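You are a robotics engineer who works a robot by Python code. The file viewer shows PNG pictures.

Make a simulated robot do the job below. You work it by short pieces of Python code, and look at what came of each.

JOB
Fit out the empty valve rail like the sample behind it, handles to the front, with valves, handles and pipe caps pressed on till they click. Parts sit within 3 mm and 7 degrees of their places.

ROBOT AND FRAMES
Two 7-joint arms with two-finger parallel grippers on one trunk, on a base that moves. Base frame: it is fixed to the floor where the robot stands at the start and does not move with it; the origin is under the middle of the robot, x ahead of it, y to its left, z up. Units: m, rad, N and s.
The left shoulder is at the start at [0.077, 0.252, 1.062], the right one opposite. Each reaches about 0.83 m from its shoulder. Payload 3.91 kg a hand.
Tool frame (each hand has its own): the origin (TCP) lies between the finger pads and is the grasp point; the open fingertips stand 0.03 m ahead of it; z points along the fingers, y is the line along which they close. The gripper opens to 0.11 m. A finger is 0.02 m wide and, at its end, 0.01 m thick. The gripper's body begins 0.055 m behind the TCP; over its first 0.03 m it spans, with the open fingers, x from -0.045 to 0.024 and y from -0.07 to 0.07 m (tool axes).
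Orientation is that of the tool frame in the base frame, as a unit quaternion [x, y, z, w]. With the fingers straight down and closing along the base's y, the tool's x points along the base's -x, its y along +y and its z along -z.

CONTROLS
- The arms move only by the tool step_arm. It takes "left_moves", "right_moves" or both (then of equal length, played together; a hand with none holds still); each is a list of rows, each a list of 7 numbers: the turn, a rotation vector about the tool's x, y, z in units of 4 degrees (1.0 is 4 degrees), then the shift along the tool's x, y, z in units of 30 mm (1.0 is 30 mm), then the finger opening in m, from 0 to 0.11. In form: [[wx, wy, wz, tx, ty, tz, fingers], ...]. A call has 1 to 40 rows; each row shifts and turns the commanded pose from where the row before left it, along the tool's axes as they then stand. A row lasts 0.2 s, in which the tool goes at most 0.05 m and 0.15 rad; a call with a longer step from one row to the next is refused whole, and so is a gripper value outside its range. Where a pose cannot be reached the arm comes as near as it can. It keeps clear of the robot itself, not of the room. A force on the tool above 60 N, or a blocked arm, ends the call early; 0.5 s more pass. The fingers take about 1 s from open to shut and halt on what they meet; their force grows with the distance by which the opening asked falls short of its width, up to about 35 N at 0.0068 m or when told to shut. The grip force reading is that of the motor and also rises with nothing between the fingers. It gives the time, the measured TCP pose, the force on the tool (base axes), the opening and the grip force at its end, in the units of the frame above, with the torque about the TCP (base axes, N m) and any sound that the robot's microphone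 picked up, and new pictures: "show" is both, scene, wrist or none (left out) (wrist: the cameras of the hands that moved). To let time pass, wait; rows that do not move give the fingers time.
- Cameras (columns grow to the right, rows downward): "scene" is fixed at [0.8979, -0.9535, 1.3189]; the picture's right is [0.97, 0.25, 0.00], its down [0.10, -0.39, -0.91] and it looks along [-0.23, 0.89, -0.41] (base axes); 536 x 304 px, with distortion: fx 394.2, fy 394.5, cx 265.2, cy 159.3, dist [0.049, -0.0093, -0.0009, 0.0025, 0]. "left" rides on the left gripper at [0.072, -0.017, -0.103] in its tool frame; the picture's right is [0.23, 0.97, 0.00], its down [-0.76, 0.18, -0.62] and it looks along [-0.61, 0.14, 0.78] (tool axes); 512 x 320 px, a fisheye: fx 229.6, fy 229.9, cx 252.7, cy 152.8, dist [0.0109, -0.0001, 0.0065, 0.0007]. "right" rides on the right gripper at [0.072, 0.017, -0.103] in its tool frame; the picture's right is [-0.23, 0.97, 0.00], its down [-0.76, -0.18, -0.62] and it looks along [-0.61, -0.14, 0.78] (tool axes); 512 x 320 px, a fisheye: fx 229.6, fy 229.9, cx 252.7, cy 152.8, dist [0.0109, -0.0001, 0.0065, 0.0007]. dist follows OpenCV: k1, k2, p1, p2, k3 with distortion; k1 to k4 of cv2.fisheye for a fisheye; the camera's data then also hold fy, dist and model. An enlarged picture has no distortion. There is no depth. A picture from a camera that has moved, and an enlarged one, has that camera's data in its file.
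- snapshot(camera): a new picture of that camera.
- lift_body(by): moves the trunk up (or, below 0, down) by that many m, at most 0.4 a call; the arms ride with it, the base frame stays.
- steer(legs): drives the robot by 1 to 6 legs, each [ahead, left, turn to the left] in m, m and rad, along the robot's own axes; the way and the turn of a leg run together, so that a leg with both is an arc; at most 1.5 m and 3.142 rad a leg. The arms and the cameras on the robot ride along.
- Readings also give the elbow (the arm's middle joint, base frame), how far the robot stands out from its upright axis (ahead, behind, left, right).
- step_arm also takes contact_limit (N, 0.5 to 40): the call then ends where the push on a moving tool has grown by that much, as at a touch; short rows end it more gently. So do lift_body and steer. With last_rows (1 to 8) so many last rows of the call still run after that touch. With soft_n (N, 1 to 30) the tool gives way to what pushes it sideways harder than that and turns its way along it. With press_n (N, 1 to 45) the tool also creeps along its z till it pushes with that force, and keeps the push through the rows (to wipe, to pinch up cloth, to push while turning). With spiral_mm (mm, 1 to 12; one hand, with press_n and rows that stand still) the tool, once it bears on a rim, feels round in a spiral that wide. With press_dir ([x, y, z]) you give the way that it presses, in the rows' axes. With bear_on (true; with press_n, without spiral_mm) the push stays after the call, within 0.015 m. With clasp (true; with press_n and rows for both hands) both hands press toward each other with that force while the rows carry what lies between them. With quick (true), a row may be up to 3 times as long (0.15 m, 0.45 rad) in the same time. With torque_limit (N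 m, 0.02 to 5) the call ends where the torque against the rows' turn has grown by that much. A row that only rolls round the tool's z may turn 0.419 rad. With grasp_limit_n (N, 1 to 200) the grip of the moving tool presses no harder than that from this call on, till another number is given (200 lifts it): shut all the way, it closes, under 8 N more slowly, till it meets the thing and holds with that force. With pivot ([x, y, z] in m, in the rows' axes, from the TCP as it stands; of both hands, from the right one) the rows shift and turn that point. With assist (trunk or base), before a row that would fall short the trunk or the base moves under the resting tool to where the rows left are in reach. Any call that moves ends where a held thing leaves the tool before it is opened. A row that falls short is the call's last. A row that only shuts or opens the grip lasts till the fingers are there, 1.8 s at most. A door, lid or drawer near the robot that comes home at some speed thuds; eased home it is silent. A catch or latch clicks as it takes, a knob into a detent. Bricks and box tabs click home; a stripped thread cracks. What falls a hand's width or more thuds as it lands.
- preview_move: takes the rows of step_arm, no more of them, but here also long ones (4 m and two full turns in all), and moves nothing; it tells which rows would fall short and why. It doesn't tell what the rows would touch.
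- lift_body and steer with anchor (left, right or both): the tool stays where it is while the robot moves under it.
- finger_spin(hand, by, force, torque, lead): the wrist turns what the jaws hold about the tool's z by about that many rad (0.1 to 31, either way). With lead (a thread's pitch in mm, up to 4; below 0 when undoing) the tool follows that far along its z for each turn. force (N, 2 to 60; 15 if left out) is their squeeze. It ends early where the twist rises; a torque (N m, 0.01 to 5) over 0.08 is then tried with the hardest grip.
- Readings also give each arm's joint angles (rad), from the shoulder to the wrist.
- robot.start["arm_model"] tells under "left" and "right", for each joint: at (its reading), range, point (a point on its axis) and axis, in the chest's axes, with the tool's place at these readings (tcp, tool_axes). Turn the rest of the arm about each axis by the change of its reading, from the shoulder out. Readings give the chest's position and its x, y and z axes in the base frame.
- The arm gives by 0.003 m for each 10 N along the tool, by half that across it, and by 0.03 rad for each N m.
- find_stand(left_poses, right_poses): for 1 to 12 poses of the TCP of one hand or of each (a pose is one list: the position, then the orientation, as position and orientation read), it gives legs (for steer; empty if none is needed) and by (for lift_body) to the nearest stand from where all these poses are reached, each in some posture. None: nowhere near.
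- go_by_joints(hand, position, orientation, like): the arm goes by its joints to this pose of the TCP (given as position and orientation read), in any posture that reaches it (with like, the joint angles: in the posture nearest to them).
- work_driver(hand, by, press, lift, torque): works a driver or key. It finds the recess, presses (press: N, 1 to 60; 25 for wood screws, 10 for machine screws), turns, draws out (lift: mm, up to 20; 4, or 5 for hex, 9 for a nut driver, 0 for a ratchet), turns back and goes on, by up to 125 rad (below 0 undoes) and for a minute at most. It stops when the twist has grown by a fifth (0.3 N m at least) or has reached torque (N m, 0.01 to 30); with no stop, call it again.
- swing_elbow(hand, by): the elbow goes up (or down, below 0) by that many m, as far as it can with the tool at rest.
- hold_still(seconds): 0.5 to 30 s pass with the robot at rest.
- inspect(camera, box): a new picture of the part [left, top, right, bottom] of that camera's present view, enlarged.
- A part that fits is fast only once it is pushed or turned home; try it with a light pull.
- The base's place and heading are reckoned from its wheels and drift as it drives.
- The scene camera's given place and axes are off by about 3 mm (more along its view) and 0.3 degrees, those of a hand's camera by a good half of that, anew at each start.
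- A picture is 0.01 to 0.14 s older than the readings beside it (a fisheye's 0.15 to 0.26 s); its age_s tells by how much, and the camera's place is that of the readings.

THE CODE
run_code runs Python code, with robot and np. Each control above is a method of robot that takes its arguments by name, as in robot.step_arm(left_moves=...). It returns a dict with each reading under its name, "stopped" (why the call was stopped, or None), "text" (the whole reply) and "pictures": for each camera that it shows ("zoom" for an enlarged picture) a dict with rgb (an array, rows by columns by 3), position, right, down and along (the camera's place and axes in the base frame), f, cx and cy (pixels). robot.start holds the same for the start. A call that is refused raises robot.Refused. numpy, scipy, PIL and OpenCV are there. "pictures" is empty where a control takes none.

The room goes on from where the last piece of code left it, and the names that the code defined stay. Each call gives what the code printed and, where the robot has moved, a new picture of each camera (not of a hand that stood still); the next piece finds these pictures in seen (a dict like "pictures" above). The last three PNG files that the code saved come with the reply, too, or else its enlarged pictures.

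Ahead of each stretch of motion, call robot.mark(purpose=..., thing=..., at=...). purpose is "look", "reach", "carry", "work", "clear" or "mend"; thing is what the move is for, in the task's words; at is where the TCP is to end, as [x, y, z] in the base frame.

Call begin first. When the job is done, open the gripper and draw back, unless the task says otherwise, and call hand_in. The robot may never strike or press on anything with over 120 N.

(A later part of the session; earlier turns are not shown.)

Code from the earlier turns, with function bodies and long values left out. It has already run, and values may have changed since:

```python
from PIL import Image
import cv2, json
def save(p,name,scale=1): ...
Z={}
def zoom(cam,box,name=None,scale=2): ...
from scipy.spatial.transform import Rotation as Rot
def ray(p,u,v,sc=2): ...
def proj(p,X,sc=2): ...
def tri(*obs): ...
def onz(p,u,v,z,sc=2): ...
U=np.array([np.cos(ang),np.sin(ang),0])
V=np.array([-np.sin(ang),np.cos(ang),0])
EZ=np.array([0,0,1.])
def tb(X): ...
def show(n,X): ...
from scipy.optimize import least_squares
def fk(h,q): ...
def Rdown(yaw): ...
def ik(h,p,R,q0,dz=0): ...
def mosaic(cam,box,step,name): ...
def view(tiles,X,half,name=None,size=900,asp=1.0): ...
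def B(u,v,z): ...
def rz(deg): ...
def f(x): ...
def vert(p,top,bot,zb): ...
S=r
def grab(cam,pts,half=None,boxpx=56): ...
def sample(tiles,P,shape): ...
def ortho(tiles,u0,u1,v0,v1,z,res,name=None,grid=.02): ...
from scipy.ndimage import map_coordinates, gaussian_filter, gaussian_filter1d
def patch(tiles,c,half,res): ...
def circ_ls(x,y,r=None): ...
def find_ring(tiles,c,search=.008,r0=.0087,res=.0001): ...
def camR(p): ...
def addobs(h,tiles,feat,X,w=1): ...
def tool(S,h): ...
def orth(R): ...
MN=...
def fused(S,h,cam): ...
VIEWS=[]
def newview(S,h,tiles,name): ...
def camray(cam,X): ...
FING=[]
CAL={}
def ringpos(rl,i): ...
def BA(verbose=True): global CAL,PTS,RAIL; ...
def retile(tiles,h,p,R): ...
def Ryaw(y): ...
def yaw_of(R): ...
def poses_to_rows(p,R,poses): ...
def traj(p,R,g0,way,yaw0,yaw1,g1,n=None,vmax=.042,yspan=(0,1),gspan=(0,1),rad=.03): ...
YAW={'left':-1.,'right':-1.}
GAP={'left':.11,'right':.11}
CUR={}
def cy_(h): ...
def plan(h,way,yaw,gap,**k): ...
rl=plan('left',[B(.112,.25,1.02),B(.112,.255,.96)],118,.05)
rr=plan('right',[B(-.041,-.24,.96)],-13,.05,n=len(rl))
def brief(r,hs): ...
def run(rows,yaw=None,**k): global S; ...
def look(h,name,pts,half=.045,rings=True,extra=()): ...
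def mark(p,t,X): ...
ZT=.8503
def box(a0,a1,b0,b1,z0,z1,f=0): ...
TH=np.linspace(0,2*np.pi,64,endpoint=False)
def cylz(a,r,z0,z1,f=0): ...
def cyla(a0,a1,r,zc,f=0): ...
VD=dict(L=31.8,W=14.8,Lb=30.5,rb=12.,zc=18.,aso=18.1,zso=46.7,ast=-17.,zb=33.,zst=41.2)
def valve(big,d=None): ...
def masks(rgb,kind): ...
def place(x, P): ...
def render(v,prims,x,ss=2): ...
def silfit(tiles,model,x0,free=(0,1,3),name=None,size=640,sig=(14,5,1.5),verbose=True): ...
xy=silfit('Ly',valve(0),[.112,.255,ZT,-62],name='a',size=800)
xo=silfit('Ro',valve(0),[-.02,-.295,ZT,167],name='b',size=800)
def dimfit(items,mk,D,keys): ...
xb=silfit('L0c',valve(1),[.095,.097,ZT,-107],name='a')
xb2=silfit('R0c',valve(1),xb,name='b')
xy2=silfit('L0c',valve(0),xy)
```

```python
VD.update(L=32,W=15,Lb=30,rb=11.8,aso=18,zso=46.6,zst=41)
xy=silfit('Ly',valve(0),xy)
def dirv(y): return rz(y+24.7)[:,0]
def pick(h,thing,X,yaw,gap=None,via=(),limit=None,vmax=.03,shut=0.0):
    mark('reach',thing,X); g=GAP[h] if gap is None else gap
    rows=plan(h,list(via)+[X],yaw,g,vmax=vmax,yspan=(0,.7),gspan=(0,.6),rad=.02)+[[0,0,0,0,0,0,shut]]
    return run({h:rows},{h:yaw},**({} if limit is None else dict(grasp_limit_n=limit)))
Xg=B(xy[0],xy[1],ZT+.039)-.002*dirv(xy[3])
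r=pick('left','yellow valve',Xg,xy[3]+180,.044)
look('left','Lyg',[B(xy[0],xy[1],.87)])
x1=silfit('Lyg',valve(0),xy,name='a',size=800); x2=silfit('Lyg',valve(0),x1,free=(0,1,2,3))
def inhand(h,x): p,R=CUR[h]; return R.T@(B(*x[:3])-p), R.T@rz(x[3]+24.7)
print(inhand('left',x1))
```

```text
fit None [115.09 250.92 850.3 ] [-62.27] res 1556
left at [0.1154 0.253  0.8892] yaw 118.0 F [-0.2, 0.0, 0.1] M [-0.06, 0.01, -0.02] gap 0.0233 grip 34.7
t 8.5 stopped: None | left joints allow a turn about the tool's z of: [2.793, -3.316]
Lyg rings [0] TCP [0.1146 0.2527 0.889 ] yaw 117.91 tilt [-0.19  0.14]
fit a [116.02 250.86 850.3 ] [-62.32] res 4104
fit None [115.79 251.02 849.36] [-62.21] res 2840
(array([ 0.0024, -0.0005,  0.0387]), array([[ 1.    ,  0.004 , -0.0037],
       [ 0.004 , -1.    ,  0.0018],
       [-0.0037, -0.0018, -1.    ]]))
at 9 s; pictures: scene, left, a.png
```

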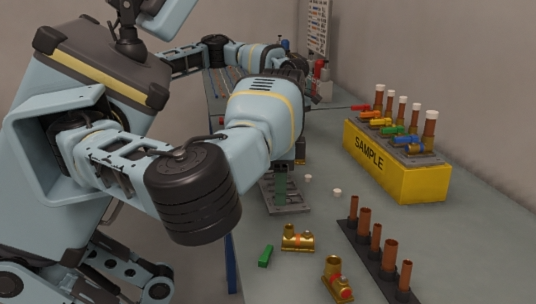

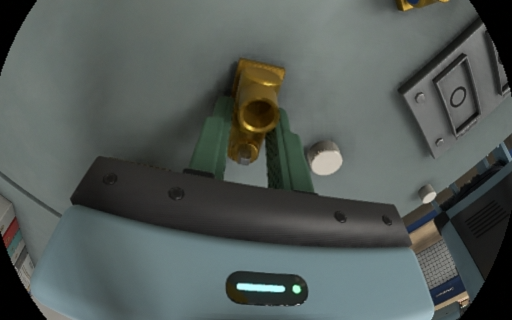

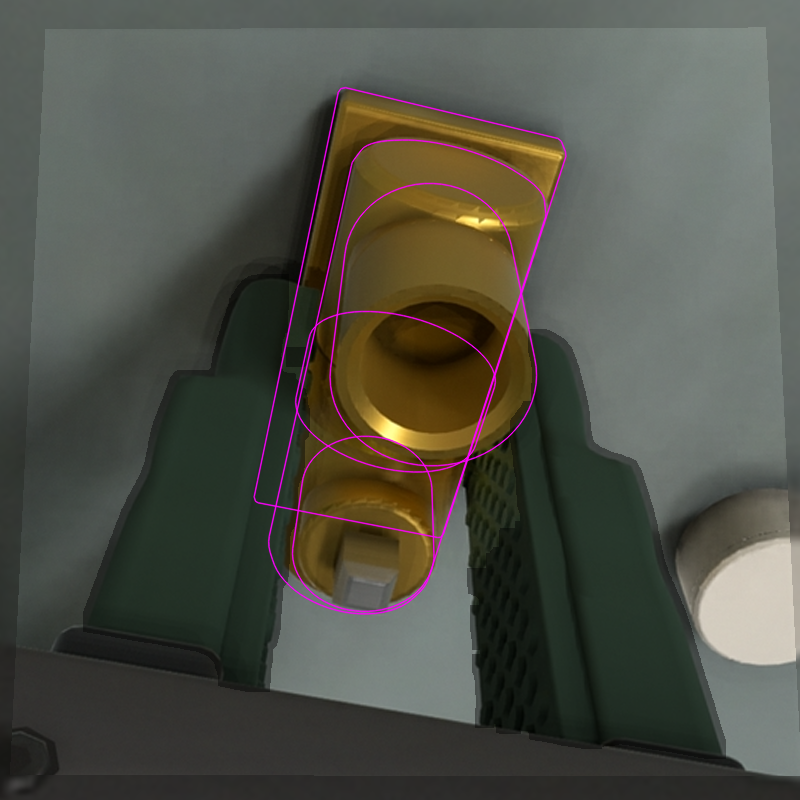

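```python
HELD={}
HELD['left']=inhand('left',x1)
def tcp_for(h,X,yaw): return np.asarray(X)-Ryaw(yaw)@HELD[h][0]
def heldpose(h):
    p,R=CUR[h]; X=tb(p+R@HELD[h][0]); Rr=R@HELD[h][1]; return np.r_[X,np.degrees(np.arctan2(Rr[:,0]@V,Rr[:,0]@U))]
def carry(h,thing,X,yaw,zc,vmax=.045,via=()):
    mark('carry',thing,X); p=CUR[h][0]
    way=[np.r_[p[:2],zc]]+list(via)+[np.r_[X[:2],max(zc,X[2]+.005)],X]
    L=np.sum(np.linalg.norm(np.diff(np.array([p]+way),axis=0),axis=1))
    a=min(.3,.11+.025/L)
    rows=plan(h,way,yaw,GAP[h],vmax=vmax,yspan=(a,.9),rad=.035)
    return run({h:rows},{h:yaw})
yw=180+RAIL[3]
X=tcp_for('left',ringpos(RAIL,2)+EZ*.0135,yw)
r=carry('left','yellow valve',X,yw,.962)
look('left','Lp',[ringpos(RAIL,2)+EZ*.025],.06)
x=silfit('Lp',valve(0),heldpose('left'),name='a',size=900); print(heldpose('left'),tb(ringpos(RAIL,2)),RAIL)
BA()
```

```text
left at [-0.0005 -0.0095  0.9112] yaw 179.3 F [-0.6, -0.3, -2.5] M [-0.05, 0.04, 0.02] gap 0.0233 grip 35.1
t 11.4 stopped: None | left joints allow a turn about the tool's z of: [4.363, -1.92]
Lp rings [0, 1, 3, 4] TCP [ 0.0004 -0.009   0.9111] yaw 179.37 tilt [0.38 0.01]
fit a [  3.55  -8.49 872.46] [-1.14] res 2372
[ 0.0031 -0.0085  0.8725 -0.8546] [ 0.0023 -0.0089  0.8585] [ 0.0023 -0.0089  0.8585 -0.5376  0.0651]
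mount L [-0.0604  2.0874  0.0668  0.9182 -0.7307 -3.3419] R [-0.0303 -0.828   0.3005  0.0756 -1.8521 -1.4694] 
sd [ 0.4365  0.2304  0.6356  1.7249  1.1701  1.0053  0.4753  0.2985  0.6656  2.2658  1.5637  1.1148  0.0885  0.4676  0.2231  0.3226  0.2744  0.7324 66.4255
  0.0604] 
finger [0.0096 0.03   0.0003] rail [ 0.0023 -0.0089  0.8585 -0.5376  0.0651] cost 24.3 83
Ro [-0.8  -0.04  0.23  0.51  0.45  0.35]
Ro [ 0.  0. -0.  0.  0. -0.]
Lyg [-0.41  0.11  0.22 -0.13  0.09 -0.28]
Lp [ 0.11  1.   -0.32  0.51  0.14 -0.15]
at 11 s; pictures: scene, left, a.png
```

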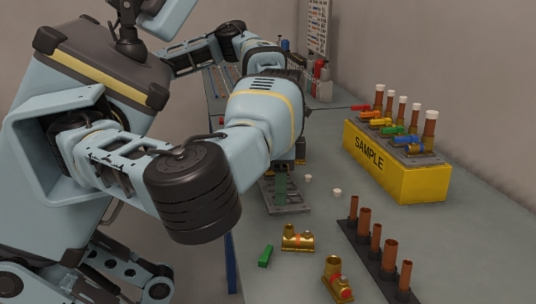

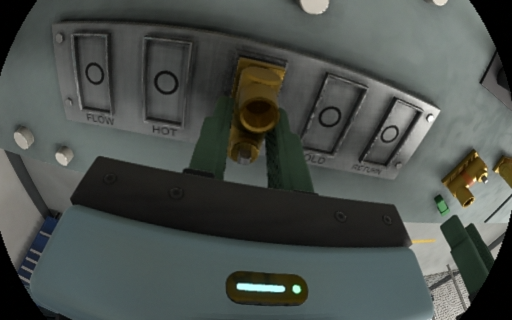

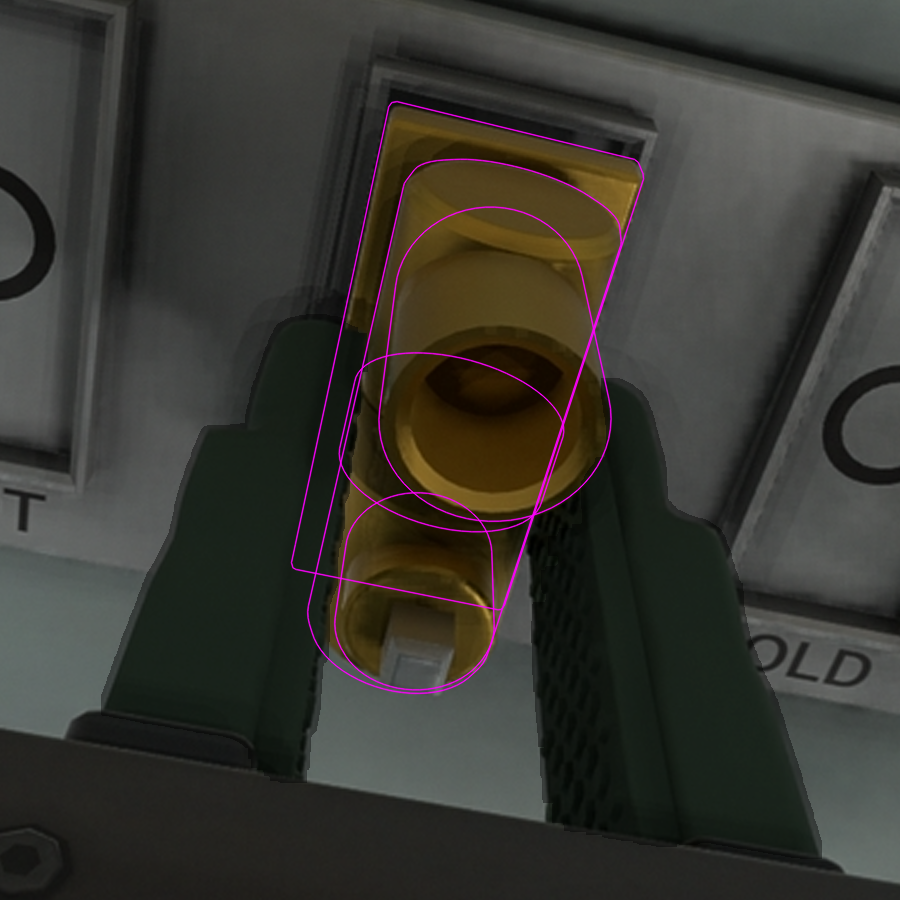

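```python
def lower(h,thing,X,yaw,vmax=.012):
    """bring the held part's origin to X with the tool at yaw"""
    T=tcp_for(h,X,yaw); mark('carry',thing,T); p=CUR[h][0]
    rows=plan(h,[np.r_[T[:2],p[2]-.4*(p[2]-T[2])],T],yaw,GAP[h],vmax=vmax,yspan=(0,.7)); return run({h:rows},{h:yaw})
def press(h,thing,n,depth,rows=8,**k):
    p=CUR[h][0]; mark('work',thing,p-EZ*depth); r=run({h:[[0,0,0,0,0,0,GAP[h]]]*rows},press_n=n,**k)
    print('sank mm',np.round((tb(CUR[h][0])-tb(p))*1000,1)); return r
v=VIEWS[-1]; CUR['left']=(v['pf'],v['Rf'])
lower('left','yellow valve',ringpos(RAIL,2)+EZ*.0068,180+RAIL[3]+.3)
r=press('left','yellow valve',20,.007)
print(heldpose('left'))
```

```text
left at [-0.0004 -0.0085  0.9048] yaw 179.9 F [0.2, -0.3, -2.7] M [-0.01, 0.02, 0.05] gap 0.0233 grip 35.2
t 12.1 stopped: None | left joints allow a turn about the tool's z of: [4.363, -1.92]
left at [-0.0003 -0.0098  0.8987] yaw -180.0 F [1.9, 2.7, 16.9] M [0.09, 0.19, -0.03] gap 0.0233 grip 35.1
t 13.9 stopped: None | left joints allow a turn about the tool's z of: [4.363, -1.92] / heard: snap
sank mm [ 0.1 -1.3 -6.1]
[ 0.0021 -0.0094  0.86   -0.2186]
at 14 s; pictures: scene, left
```

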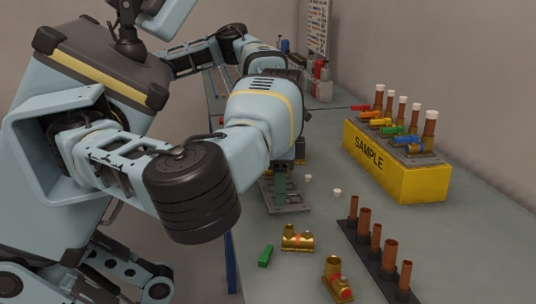

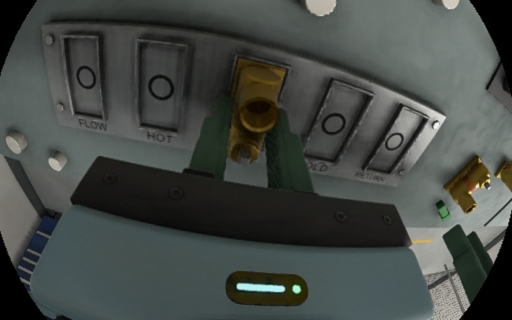

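```python
look('left','Lq',[ringpos(RAIL,2)+EZ*.02],.055)
x=silfit('Lq',valve(0),[*tb(ringpos(RAIL,2)),RAIL[3]],name='a',size=800); print(heldpose('left'))
mark('work','yellow valve',CUR['left'][0])
r=run({'left':[[0,0,0,0,0,-.001/.03,0]]*2+[[0,0,0,0,0,0,0]]*2})
```

```text
Lq rings [0, 1, 3, 4] TCP [ 0.0001 -0.0089  0.8997] yaw 179.91 tilt [-0.11 -0.34]
fit a [  2.18  -8.96 858.62] [0.12] res 2602
[ 0.0024 -0.0087  0.861  -0.3165]
left at [-0.0003 -0.0098  0.8987] yaw -180.0 F [0.5, 0.8, 14.3] M [0.13, 0.18, 0.0] gap 0.0233 grip 35.4
t 14.8 stopped: None | left joints allow a turn about the tool's z of: [4.363, -1.92]
at 15 s; pictures: scene, a.png
```

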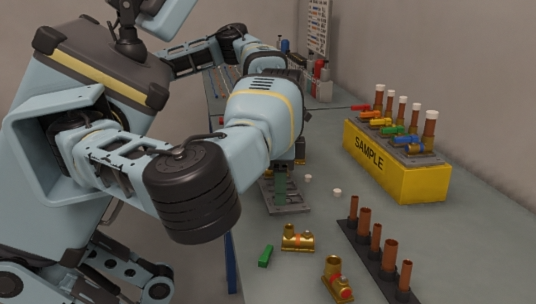

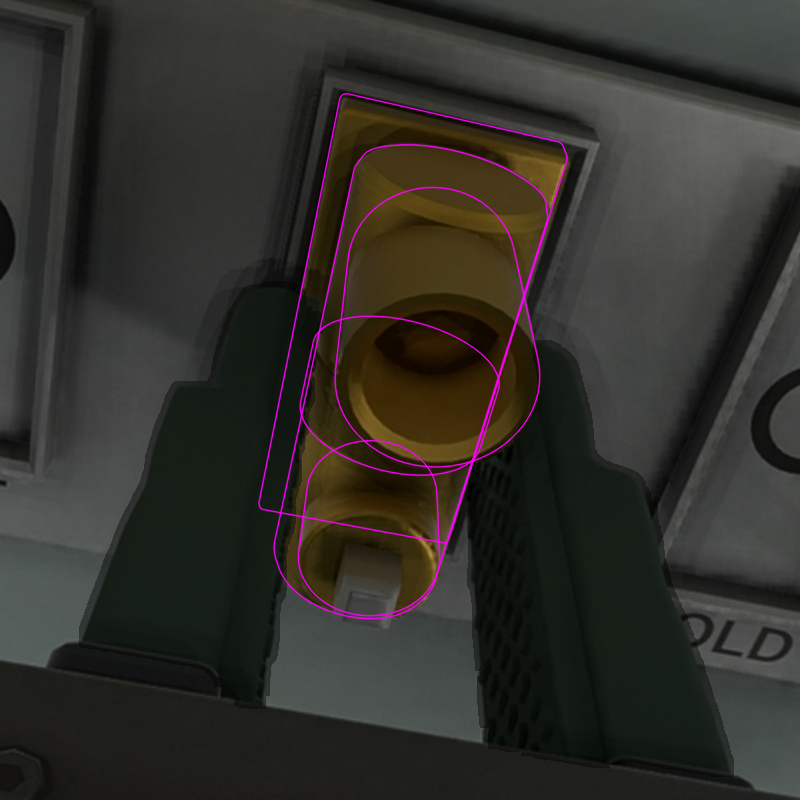

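```python
x=silfit('Lq',valve(0),x,free=(0,1,2,3)); print(inhand('left',x)[0])
r=run({'left':[[0,0,0,0,0,-.002/.03,0]]*3+[[0,0,0,0,0,0,0]]*2})
Z['S1']=grab('scene',[B(0,0.005,.875)],.04); _=view('S1',B(0,0.005,.875),.06,'c',1000,.6)
```

```text
fit None [  3.    -8.41 861.6 ] [-0.42] res 1302
[ 0.0033 -0.0015  0.0371]
left at [-0.0003 -0.0097  0.8987] yaw -180.0 F [2.7, 0.9, 2.4] M [0.06, 0.07, 0.0] gap 0.0233 grip 35.1
t 15.9 stopped: None | left joints allow a turn about the tool's z of: [4.363, -1.92]
at 16 s; pictures: scene, c.png
```

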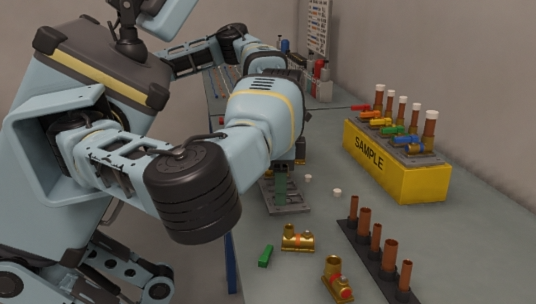

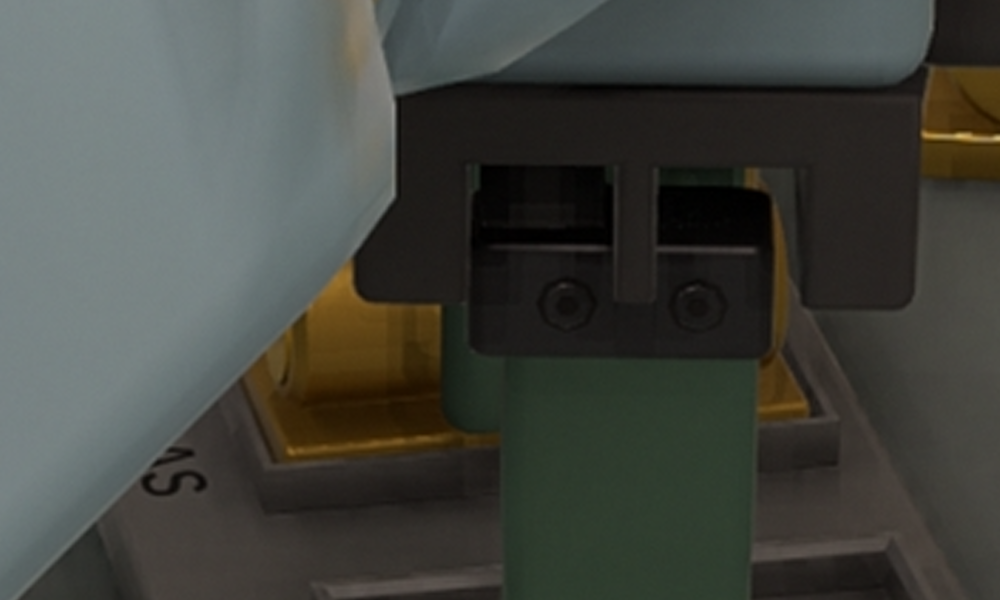

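```python
r=run({'left':[[0,0,0,0,0,-.0025/.03,0]]*2+[[0,0,0,0,0,0,0]]*2})
```

```text
left at [-0.0003 -0.0097  0.8987] yaw -180.0 F [3.6, -0.2, -8.6] M [0.05, -0.12, 0.0] gap 0.0233 grip 35.1
t 16.8 stopped: None | left joints allow a turn about the tool's z of: [4.363, -1.92]
at 17 s; pictures: scene
```

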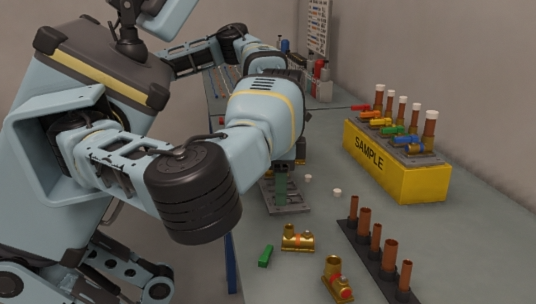

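```python
def cmd_from_force(h,w=0.):
    p,R=CUR[h]; F=np.array(S[h+'_contact_force'])+[0,0,w]; CUR[h]=(p-F/[4000,4000,2100],R)
def away(h,X,yaw,gap_open,gap,zc,n=None,via=()):
    """rows: open, rise, travel to X"""
    p=CUR[h][0]; GAP[h]=gap_open
    way=[np.r_[p[:2],zc]]+list(via)+([np.r_[X[:2],zc]] if zc>X[2]+.01 else [])+[X]
    L=np.sum(np.linalg.norm(np.diff(np.array([p]+way),axis=0),axis=1)); a=min(.4,.11+(zc-p[2])*.6/L)
    return [[0,0,0,0,0,0,gap_open]]+plan(h,way,yaw,gap,n=None if n is None else n-1,vmax=.046,yspan=(a,1),gspan=(a,1),rad=.035)
xg=silfit('Ly',valve(0),[.15,.375,ZT,210],name='a')
xo=silfit('Ro',valve(0),xo)
cmd_from_force('left')
XL=B(xg[0],xg[1],.955)
rl=away('left',XL,xg[3]-180,.044,.044,.965)
Xo=B(xo[0],xo[1],ZT+.039)-.002*dirv(xo[3])
XR=np.r_[Xo[:2],.945]
m=12
rr=plan('right',[XR],xo[3]-180,.044,n=m)
rr=[[0,0,0,0,0,0,GAP['right']]]*(len(rl)-m)+rr
print(len(rl),robot.preview_move(left_moves=rl,right_moves=rr)['text'])
```

```text
fit a [150.26 370.6  850.3 ] [209.2] res 9513
fit None [ -19.47 -304.21  850.3 ] [162.65] res 1076
27 every row is in reach
at 17 s; pictures: scene, a.png
```

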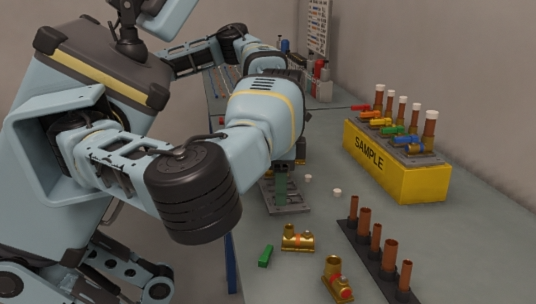

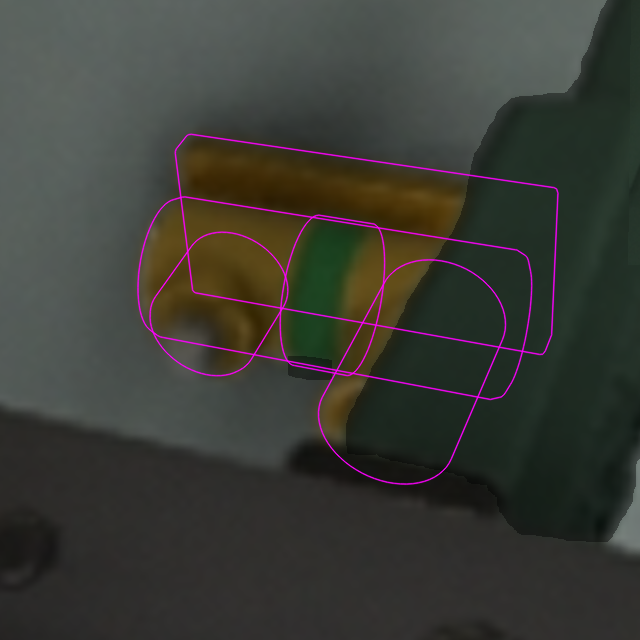

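```python
mark('reach','green valve',XL)
r=run({'left':rl,'right':rr},{'left':xg[3]-180,'right':xo[3]-180})
look('left','Lg',[B(xg[0],xg[1],.87)],rings=False); look('right','Ro2',[B(xo[0],xo[1],.87)])
xg=silfit('Lg',valve(0),xg,name='a'); xo=silfit('Ro2',valve(0),xo,name='b')
```

```text
left at [0.1516 0.3689 0.9563] yaw 29.0 F [0.5, -0.5, -0.6] M [-0.04, -0.03, 0.03] gap 0.0441 grip 0.1
right at [-0.0173 -0.3041  0.945 ] yaw -17.1 F [0.9, -0.6, 0.0] M [0.01, 0.0, 0.01] gap 0.0439 grip 0.1
t 23.9 stopped: None | left joints allow a turn about the tool's z of: [0.873, -5.061] / right joints allow a turn about the tool's z of: [4.887, -0.873]
Lg rings [] TCP [0.1514 0.3695 0.9557] yaw 29.00 tilt [-0.36  0.05]
Ro2 rings [3, 4] TCP [-0.0176 -0.3043  0.9452] yaw -17.11 tilt [0.11 0.12]
fit a [150.21 372.09 850.3 ] [207.78] res 6414
fit b [ -19.72 -304.19  850.3 ] [163.] res 1068
at 24 s; pictures: scene, right, left, a.png, b.png
```

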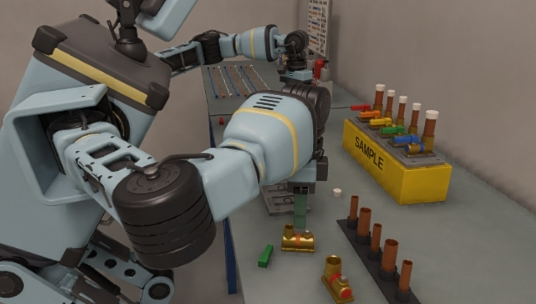

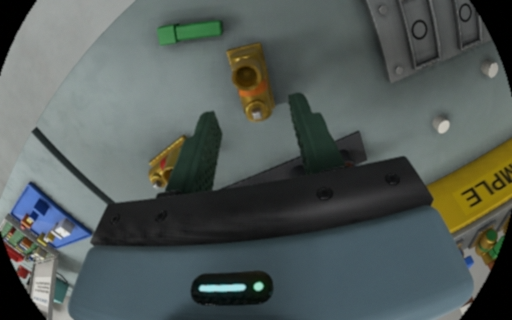

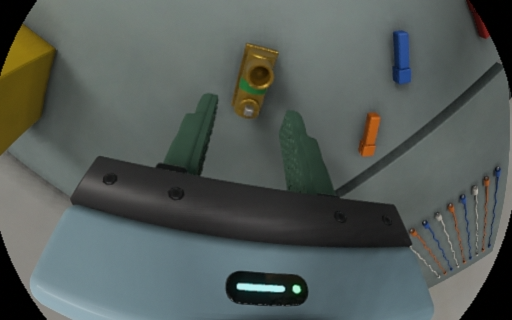

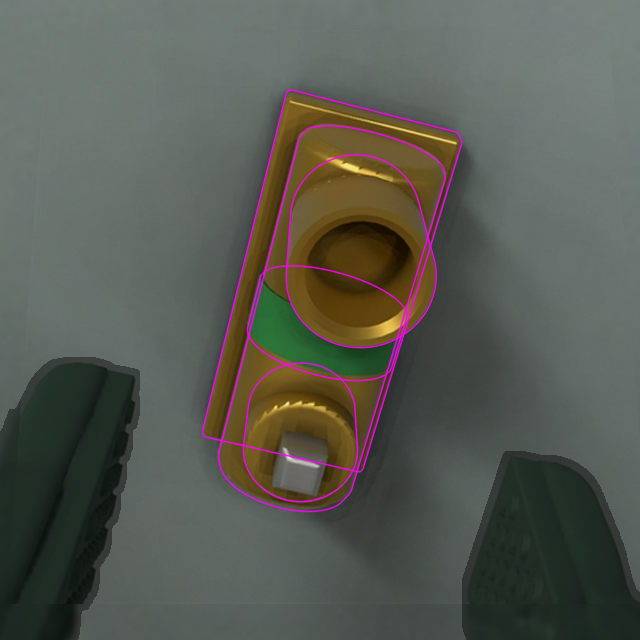

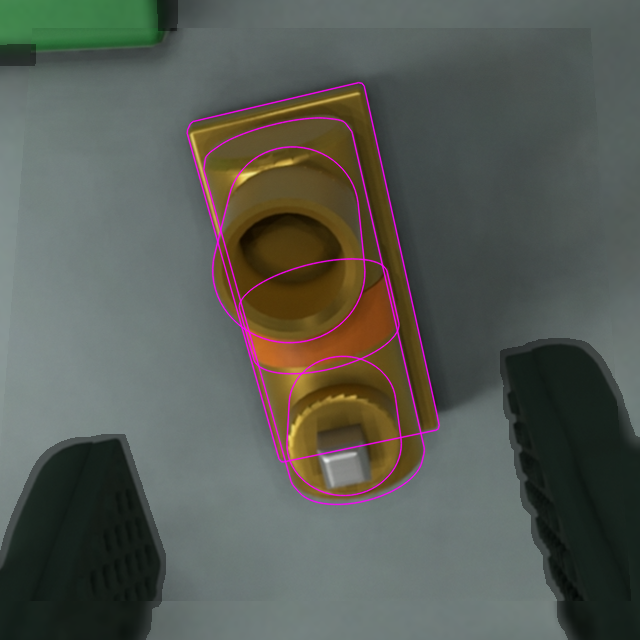

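```python
_valve=valve
def valve(big,d=None):
    m=_valve(big,d); m['skip']=m['skip']+[cyla(-5.5,5.5,13.3,18)]; return m
def take_valve(h,thing,x,big,yaw,tag,a=-.002):
    Xg=B(x[0],x[1],ZT+.039)+a*dirv(x[3])
    pick(h,thing,Xg,yaw,.044)
    look(h,tag,[B(x[0],x[1],.87)])
    x1=silfit(tag,valve(big),[x[0],x[1],ZT,x[3]],name='a'); HELD[h]=inhand(h,x1); print('in hand',HELD[h][0]*1000,np.degrees(np.arcsin(HELD[h][1][1,0])))
    return x1
def over_pocket(h,thing,i,big,yaw,tag,zc=.962):
    X=tcp_for(h,ringpos(RAIL,i)+EZ*.0135,yaw); carry(h,thing,X,yaw,zc)
    look(h,tag,[ringpos(RAIL,i)+EZ*.025],.06); hp=heldpose(h)
    md=valve(big); x=silfit(tag,md,hp,name='b',size=800); print('held',hp,'target',tb(ringpos(RAIL,i)),RAIL[3])
    v=Z['b']; im=np.array(Image.open('b.png'))
    q=proj(v,place([*tb(ringpos(RAIL,i)),RAIL[3]],np.array([[a,b,5.3] for a,b in((35,17.5),(35,-17.5),(-35,-17.5),(-35,17.5))])/1000),1)
    cv2.polylines(im,[np.round(q*16).astype(np.int32)],True,(0,255,255),1,cv2.LINE_AA,4); Image.fromarray(np.clip(im*1.4,0,255).astype(np.uint8)).save('b.png')
    return x
x1=take_valve('right','orange valve',xo,0,xo[3]-180,'Rog')
if .021<S['right_finger_gap']<.026: x=over_pocket('right','orange valve',1,0,-180+RAIL[3],'Rp')
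```

```text
right at [-0.0179 -0.3049  0.8893] yaw -17.1 F [1.4, -0.1, 0.3] M [-0.06, 0.04, -0.02] gap 0.0233 grip 35.0
t 25.2 stopped: None | right joints allow a turn about the tool's z of: [4.887, -0.873]
Rog rings [4] TCP [-0.0175 -0.3058  0.8896] yaw -17.14 tilt [0.07 0.02]
fit a [ -19.86 -304.96  850.3 ] [163.06] res 796
in hand [ 2.506   0.0807 39.2532] -0.20751873783812497
right at [0.0006 0.0561 0.9114] yaw 179.6 F [0.3, 0.3, -3.2] M [-0.04, -0.01, 0.02] gap 0.0233 grip 35.0
t 31.4 stopped: None | right joints allow a turn about the tool's z of: [1.571, -4.363]
Rp rings [0, 3, 4] TCP [0.0006 0.0568 0.9142] yaw 179.62 tilt [-0.05 -0.07]
fit b [  3.63  56.68 874.94] [-0.14] res 1411
held [ 0.0031  0.0567  0.8749 -0.1773] target [0.0029 0.056  0.8585] -0.5016324551430792
at 31 s; pictures: scene, right, a.png, b.png
```

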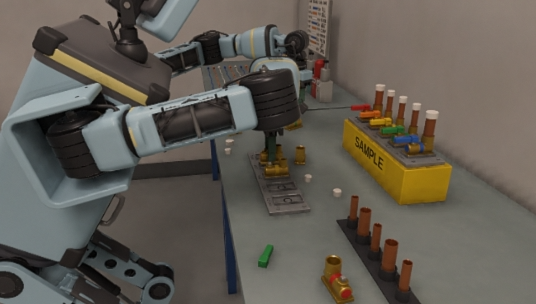

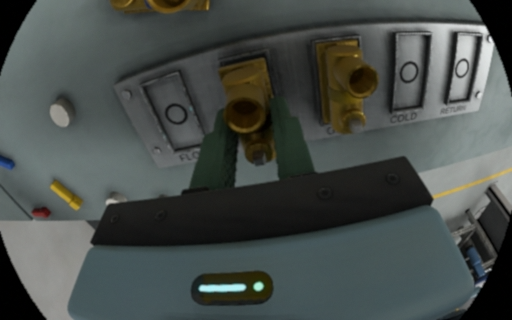

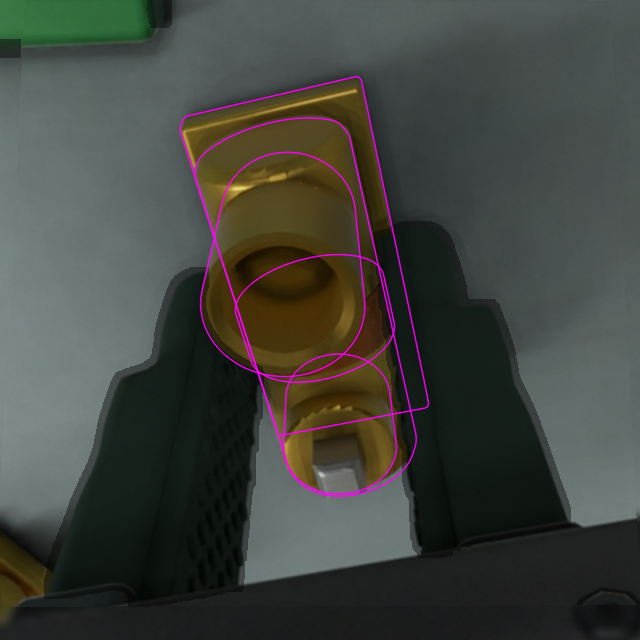

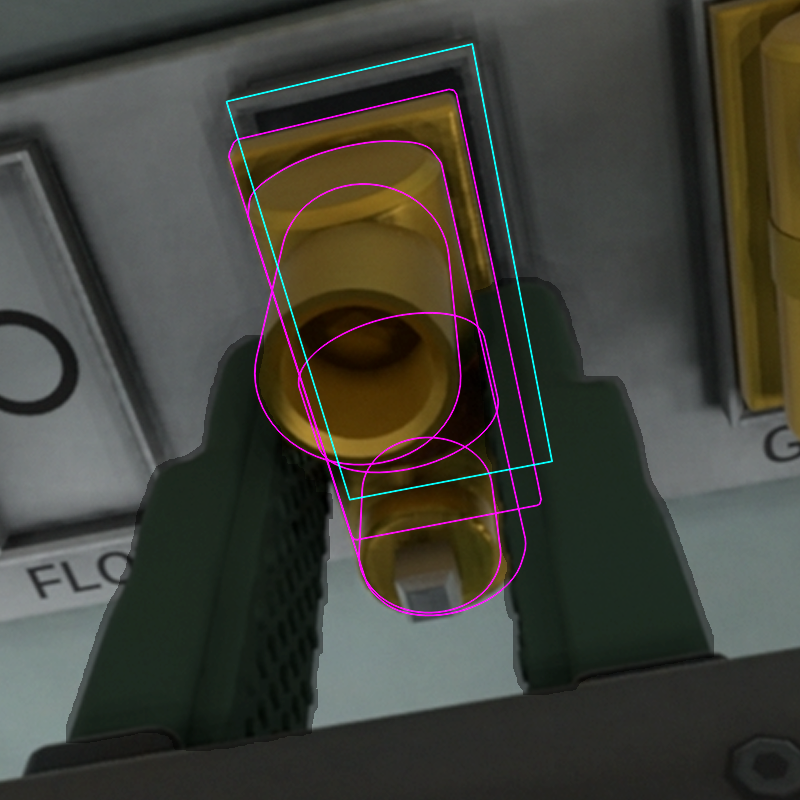

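```python
v=VIEWS[-1]; print(tb(v['p']),tb(v['pf']),tb(v['raw'][0][0]),tb(v['raw'][1]-v['R']@MN['right'][0]))
BA()
Z['S1']=grab('scene',[B(0,0.07,.885),B(0,0.005,.88)],.035); sv=view('S1',B(0,0.04,.885),.06,'c',1000,.7)
# scene camera frame: rail centre there
for nm,vv in(('GAS',.0056),('HOT',.0706)):
    print(nm,proj(sv,B(.0036-.035,vv-.0175,.8628),1),proj(sv,B(.0036+.035,vv-.0175,.8628),1),'px/mm',sv['f']/np.linalg.norm(B(0,vv,.87)-sv['position'])/1000)
```

```text
[0.0007 0.0571 0.9118] [0.0006 0.0568 0.9142] [0.0006 0.0561 0.9114] [0.0008 0.0581 0.9122]
mount L [ 0.2331  1.9656 -0.2273  0.381  -0.5356 -3.355 ] R [ 0.2712 -0.788  -0.2025  0.1048 -1.7241 -1.6483] 
sd [ 0.3927  0.1977  0.5934  1.6636  1.0302  0.8741  0.4205  0.2546  0.6051  2.1243  1.3127  0.9953  0.0856  0.4661  0.1874  0.221   0.2063  0.6585 57.8874
  0.0542] 
finger [0.0096 0.03   0.0005] rail [ 0.0023 -0.009   0.8585 -0.5016  0.0651] cost 48.3 113
Lg [ 0.  0.  0.  0. -0.  0.]
Ro2 [-0.11 -0.15  0.13  0.31  0.19 -0.14]
Rog [-0.34 -0.12 -0.19 -0.13  0.    0.23]
Rp [ 0.03 -0.26  2.37 -0.56 -0.23 -0.05]
GAS [[318.5725 727.3666]] [[909.7641 678.6452]] px/mm 8.528514349431493
HOT [[224.1094 491.3039]] [[784.7603 447.9472]] px/mm 8.077312813451625
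at 31 s; pictures: c.png
```

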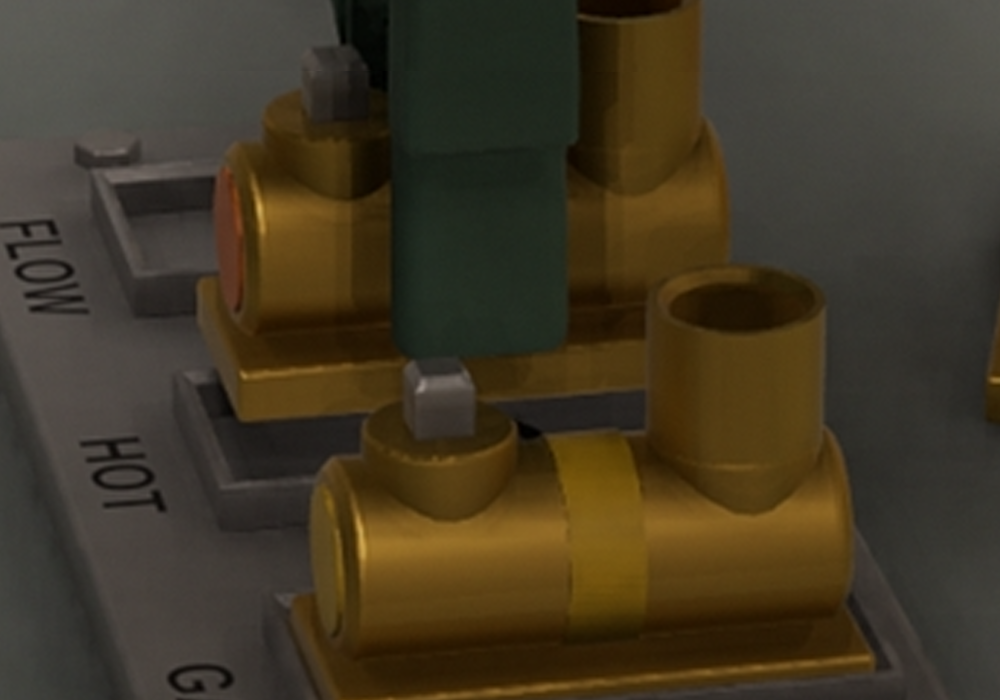

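```python
for v in VIEWS:
    o=v['p']+v['R']@CAL[v['h']][0]; C=v['R']@CAL[v['h']][1]; out=[]
    for ft,d in v['obs']:
        D=C@d; X=o+D*(RAIL[2]-o[2])/D[2]; out.append((ft[1],np.round(tb(X)[:2]*1000-tb(ringpos(RAIL,ft[1]))[:2]*1000,2).tolist()))
    print(v['name'],out)
v=VIEWS[-1]; ims=[]
for i in (0,3,4):
    X=ringpos(RAIL,i); tt=retile(grab('right',[X],.02),'right',v['p'],v['R']); print([ (round(t['f']),t['rgb'].shape) for t in tt],find_ring(tt,X,search=.005)); im,n=patch(tt,X,.02,.0001); cv2.circle(im,(n,n),86,(255,0,255),1); ims.append(im)
Image.fromarray(np.hstack(ims)).save('a.png')
```

```text
L0 [(0, [-0.05, 0.73]), (1, [-0.03, 0.78]), (2, [-0.09, 0.59]), (3, [-0.18, 0.45]), (4, [-0.3, 0.19])]
R0 [(0, [-0.55, 1.88]), (1, [-0.57, 1.72]), (2, [-0.58, 1.53]), (3, [-0.6, 1.3]), (4, [-0.52, 1.11])]
Ly [(0, [0.48, 0.09]), (1, [0.4, 0.22])]
Ro [(1, [0.58, -0.11]), (2, [0.59, -0.07]), (3, [0.66, 0.02]), (4, [0.54, -0.08])]
Ro []
Lyg [(0, [0.58, -0.42])]
Lp [(0, [-0.47, -0.32]), (1, [-0.52, -0.51]), (3, [-0.62, -1.08]), (4, [-0.66, -1.46])]
Lq [(0, [-0.67, -0.74]), (1, [-0.63, -0.68]), (3, [-0.5, -0.37]), (4, [-0.47, -0.21])]
Lg []
Ro2 [(3, [-0.04, -0.25]), (4, [0.12, 0.0])]
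Rog [(4, [0.54, 0.17])]
Rp [(0, [1.11, -0.91]), (3, [1.18, 2.04]), (4, [1.25, 3.15])]
[(1910, (512, 512, 3)), (230, (320, 512, 3))] (array([0.6475, 0.0601, 0.8585]), np.float64(0.008425109106742105), 120, np.float64(1.4030527555320305e-06))
[(1316, (512, 512, 3)), (230, (320, 512, 3))] (array([ 0.7263, -0.1152,  0.8585]), np.float64(0.008425491874660207), 120, np.float64(2.1483660283524133e-05))
[(885, (512, 512, 3)), (230, (320, 512, 3))] (array([ 0.7526, -0.1735,  0.8585]), np.float64(0.008419388631040787), 115, np.float64(1.7401791926850765e-05))
at 31 s; pictures: a.png
```

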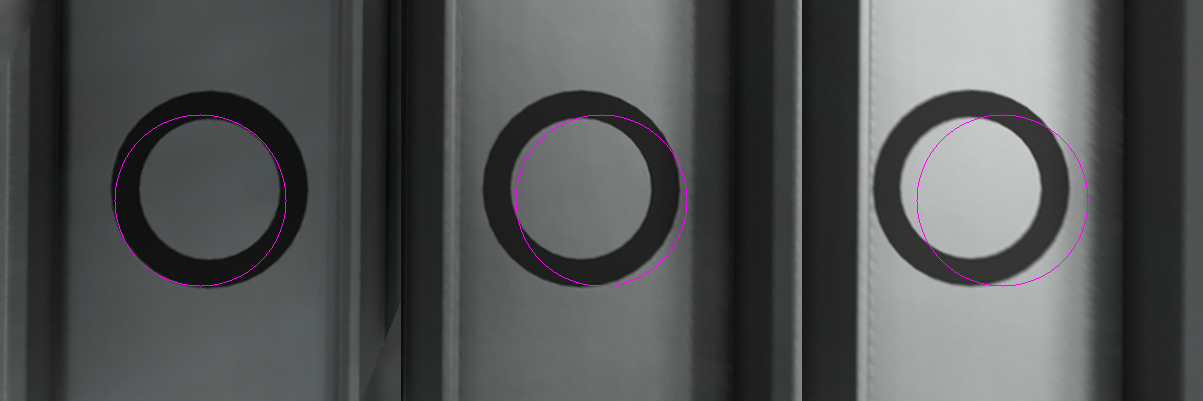

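```python
SR=[]
for i in range(5):
    r=find_ring('M0',B(.0036,.1356-.065*i,.8575),search=.004); print(i,None if r is None else (tb(r[0]),r[1:]))
    if r is not None: SR.append((i,r[0]))
# pocket corners picked in the scene view (outer top edge) and rings
SOBS=[(ringi,X) for ringi,X in SR]
PC=[(4,-35,17.5,'pk',281,416),(4,35,17.5,'pk',899,363),(4,35,-17.5,'pk',990,515),(4,-35,-17.5,'pk',347,578),(3,-35,17.5,'pk',170,141),(3,35,17.5,'pk',755,93),(3,35,-17.5,'pk',836,230),(3,-35,-17.5,'pk',226,288)]
sc0=Z['M0'][0]; SO=np.array(sc0['position'])
def scene_cal(extra=()):
    global SCAL
    def f(x):
        o=SO+x[:3]; Rr=Rot.from_rotvec(x[3:6]).as_matrix(); r=[x[:3]/[.012,.012,.003],x[3:6]/[.005,.005,.015]]
        def add(X,d,s): c=X-o; r.append((c/np.linalg.norm(c)-Rr@d)/s)
        for i,X in SR: add(ringpos(RAIL,i),(X-SO)/np.linalg.norm(X-SO),.0001)
        for i,a,b,nm,u,v in PC: add(ringpos(RAIL,i)+rz(RAIL[3]+24.7)@np.array([np.sign(a)*x[6],np.sign(b)*x[7],x[8]]),ray(nm,u,v,1)[1],.0002)
        for X,d,s in extra: add(X,d,s)
        return np.concatenate(r)
    s=least_squares(f,np.r_[np.zeros(6),.035,.0175,.0053],x_scale='jac'); SCAL=(SO+s.x[:3],Rot.from_rotvec(s.x[3:6]).as_matrix()); print(s.x*1000,2*s.cost)
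scene_cal()
def rescene(tiles):
    out=[]
    for t in tiles:
        t2=dict(t); t2.update(position=SCAL[0],right=SCAL[1]@t['right'],down=SCAL[1]@t['down'],along=SCAL[1]@t['along']); out.append(t2)
    return out
Z['cc']=rescene([Z['c']])[0]
hp=heldpose('right')
for nm,P,px in(('plate bottom',[-.032,-.015,0],(241,421)),('plate top',[-.032,-.015,.006],(241,377)),('stem top',[-.017,0,.041],(336,50))):
    print(nm,proj('cc',place(hp,np.array([P])),1),px)
yp=[*tb(ringpos(RAIL,2)),RAIL[3]]
print('yellow stem',proj('cc',place(yp,np.array([[-.017,0,.041]])),1),'socket',proj('cc',place(yp,np.array([[.018,0,.0466]])),1))
print('rim',proj('cc',place([*tb(ringpos(RAIL,1)),RAIL[3]],np.array([[-.035,-.0175,.0053],[-.035,-.0175,0]])),1))
for k in('Rp','Rog','Ro2'):
    x0=hp if k=='Rp' else x1
    silfit(k,valve(0),x0,free=(0,1,2,3))
tt=retile(grab('right',[ringpos(RAIL,2)+EZ*.025],.05),'right',VIEWS[-1]['pf'],VIEWS[-1]['Rf']); silfit(tt,valve(0),yp,free=(0,1,2,3),name='a',size=800)
```

```text
0 (array([0.0029, 0.1365, 0.8575]), (np.float64(0.008571458954450351), 51, np.float64(3.545530271801028e-05)))
1 (array([0.0031, 0.0713, 0.8575]), (np.float64(0.008588192297935282), 68, np.float64(3.331291075509384e-05)))
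2 (array([0.0032, 0.0058, 0.8575]), (np.float64(0.00859355488083546), 79, np.float64(4.3087608322795744e-05)))
3 (array([ 0.0034, -0.0593,  0.8575]), (np.float64(0.008574420478712746), 83, np.float64(2.7846206574125177e-05)))
4 (array([ 0.0036, -0.1245,  0.8575]), (np.float64(0.008644068529642526), 61, np.float64(2.4990659110837045e-05)))
[ -4.1215 -12.731   -0.6045  -0.487    2.1978 -10.8895  34.4254  17.4637   5.4916] 31.52247158083018
plate bottom [[239.9502 395.0573]] (241, 421)
plate top [[239.6127 349.9051]] (241, 377)
stem top [[337.7347  26.7569]] (336, 50)
yellow stem [[439.3314 369.9725]] socket [[736.4281 302.6785]]
rim [[218.0293 490.5755]
 [218.3702 530.0448]]
fit None [  3.75  56.59 875.39] [-0.03] res 879
fit None [ -19.58 -305.27  848.98] [162.83] res 677
fit None [ -19.42 -304.42  848.7 ] [163.03] res 783
fit a [  2.59  -8.66 859.27] [-0.35] res 2342
at 31 s; pictures: a.png
```

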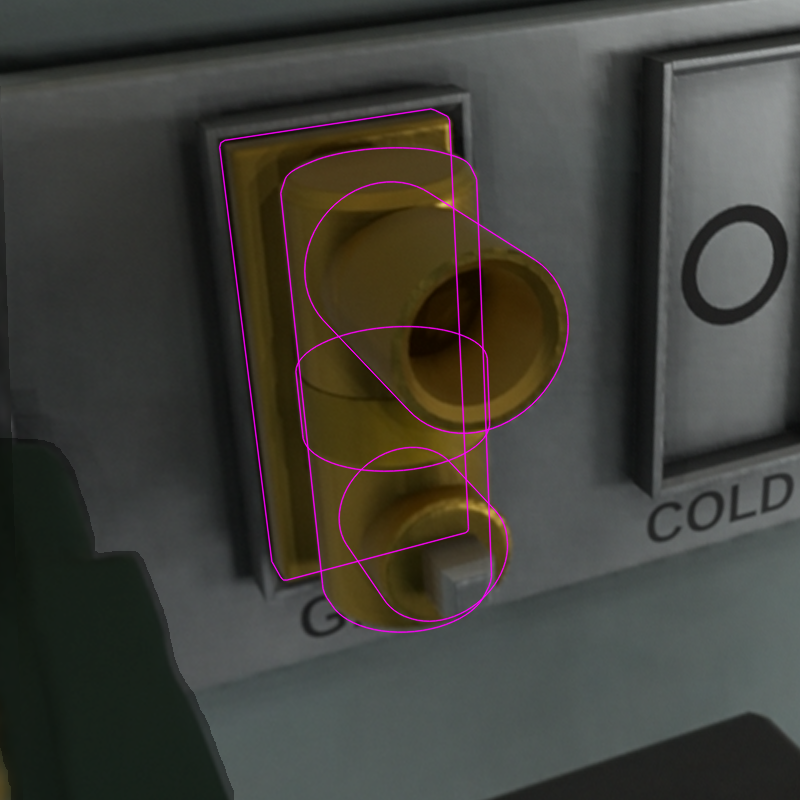

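```python
import inspect as _i
for v in VIEWS: v['sig']=1. if v['name'] in('Lyg','Rog','Lq') else 4.
def BA(verbose=True):
    global CAL,RAIL,PTS
    VS=[v for v in VIEWS if v['obs']]
    def un(x):
        M={h:(MN[h][0]+x[6*i:6*i+3],MN[h][1]@Rot.from_rotvec(x[6*i+3:6*i+6]).as_matrix()) for i,h in enumerate(('left','right'))}
        return M,x[12:15],x[15:20],x[20:].reshape(-1,6)
    def f(x):
        M,fg,rl,dv=un(x); r=[x[0:3]/.0017,x[3:6]/.003,x[6:9]/.0017,x[9:12]/.003,(fg-[.0095,.03,0])/[.001,.0005,.0008],[(rl[4]-.065)/.00005]]
        for h,sx,sy,gap,d in FING:
            X=np.array([sx*fg[0],sy*(gap/2+fg[2]),fg[1]]); c=M[h][1].T@(X-M[h][0]); r.append((c/np.linalg.norm(c)-d)/.0012)
        RP=[ringpos(rl,i) for i in range(5)]
        for v,e in zip(VS,dv):
            s=v.get('sig',1.); r.append(e/[.0005*s,.0005*s,.0005*s,.001*s**.5,.001*s**.5,.001*s**.5]); R=Rot.from_rotvec(e[3:]).as_matrix()@v['R']; o=v['p']+e[:3]+R@M[v['h']][0]; C=R@M[v['h']][1]
            for ft,d in v['obs']:
                c=C.T@(RP[ft[1]]-o); r.append((c/np.linalg.norm(c)-d)/.0004)
        return np.concatenate(r)
    x0=np.r_[np.zeros(12),.0095,.03,0,RAIL,np.zeros(6*len(VS))]
    s=least_squares(f,x0,x_scale='jac',loss='soft_l1',f_scale=2); CAL,fg,RAIL,dv=un(s.x)
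    if verbose:
        sd=np.sqrt(np.diag(np.linalg.inv(s.jac.T@s.jac)))
        print('mount L',s.x[:6]*1000,'R',s.x[6:12]*1000,'\nsd',sd[:20]*1000,'\nfinger',fg,'rail',RAIL,'cost',round(2*s.cost,1),len(s.fun)-len(x0))
        for v,e in list(zip(VS,dv))[-10:]: print(v['name'],np.round(e*1000,2))
    for v,e in zip(VS,dv): v['pf']=v['p']+e[:3]; v['Rf']=Rot.from_rotvec(e[3:]).as_matrix()@v['R']
rel=heldpose('right')[:3]-tb(ringpos(RAIL,1))+[.0002,0,0]; rel[2]=.0131
BA(); scene_cal()
def still(h,n=2): return [[0,0,0,0,0,0,GAP[h]]]*n
def shift(h,thing,d,dyaw=0,vmax=.012):
    """move the tool by d (bench axes), sideways part first"""
    p,R=CUR[h]; D=d[0]*U+d[1]*V+d[2]*EZ; T=p+D; mark('carry',thing,T); y=cy_(h)+dyaw
    return run({h:plan(h,[np.r_[T[:2],p[2]+.4*d[2]],T],y,GAP[h],vmax=vmax,yspan=(0,.7))},{h:y})
def pull(h,thing,n=6.):
    F=S[h+'_contact_force'][2]; d=(F+n)/2000; z0=CUR[h][0][2]; mark('work',thing,CUR[h][0])
    r=run({h:[[0,0,0,0,0,-d/3/.03,GAP[h]]]*3+still(h)}); print('rose mm %.1f'%((CUR[h][0][2]-z0)*1000)); return r
print(rel)
shift('right','orange valve',[-rel[0],-rel[1],-(rel[2]-.0068)],-.3)
r=press('right','orange valve',20,.007,rows=7)
if 'snap' in r['text'] or 'click' in r['text']: pull('right','orange valve',7)
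```

```text
mount L [ 0.3447  1.9044 -0.4191  0.2148 -0.0128 -3.2386] R [ 0.3007 -0.8975 -0.1234 -0.1236 -0.893  -1.7194] 
sd [ 0.4688  0.2307  0.6864  2.3328  1.3339  1.0735  0.4851  0.3197  0.6985  2.6043  1.7169  1.2232  0.0889  0.47    0.237   0.3611  0.3404  0.7582 72.0893
  0.0464] 
finger [0.0096 0.03   0.0005] rail [ 0.0022 -0.0094  0.8586 -0.4804  0.065 ] cost 15.9 113
L0 [ 1.09 -1.12 -1.26 -0.12 -0.1   1.01]
R0 [ 1.52 -0.75 -1.17 -0.41 -0.32 -0.3 ]
Ly [-0.21 -0.47  0.2   0.23  0.17  0.38]
Ro [-0.26 -0.34 -0.22  0.12  0.1   0.3 ]
Lyg [-0.32  0.06  0.2  -0.12  0.07 -0.21]
Lp [-0.07  0.24 -0.89  1.23  0.53  0.43]
Lq [ 0.36  0.36  0.09 -0.09 -0.12 -0.32]
Ro2 [-0.05 -0.57  0.27  0.45  0.22 -0.8 ]
Rog [-0.16 -0.18 -0.23 -0.17 -0.03  0.14]
Rp [ 0.1  -0.7   2.41 -0.4  -0.17 -0.1 ]
[ -3.8874 -12.4309  -0.6432  -0.609    2.1095 -10.5824  34.4048  17.4484   5.4884] 31.42349210091709
[0.0004 0.0006 0.0131]
right at [0.     0.0549 0.9057] yaw 179.1 F [-0.1, 0.5, -3.3] M [0.0, 0.0, 0.02] gap 0.0233 grip 35.0
t 32.1 stopped: None | right joints allow a turn about the tool's z of: [1.571, -4.363]
right at [0.0002 0.056  0.8995] yaw 179.1 F [2.7, -1.9, 16.8] M [-0.23, 0.09, 0.01] gap 0.0233 grip 35.4
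t 33.7 stopped: None | right joints allow a turn about the tool's z of: [1.571, -4.363] / heard: snap
sank mm [ 0.2  1.1 -6.2]
right at [0.0002 0.056  0.8995] yaw 179.1 F [1.1, 1.0, -9.2] M [0.05, -0.04, 0.0] gap 0.0233 grip 34.8
t 34.8 stopped: None | right joints allow a turn about the tool's z of: [1.571, -4.363]
rose mm 0.0
at 35 s; pictures: scene, right
```

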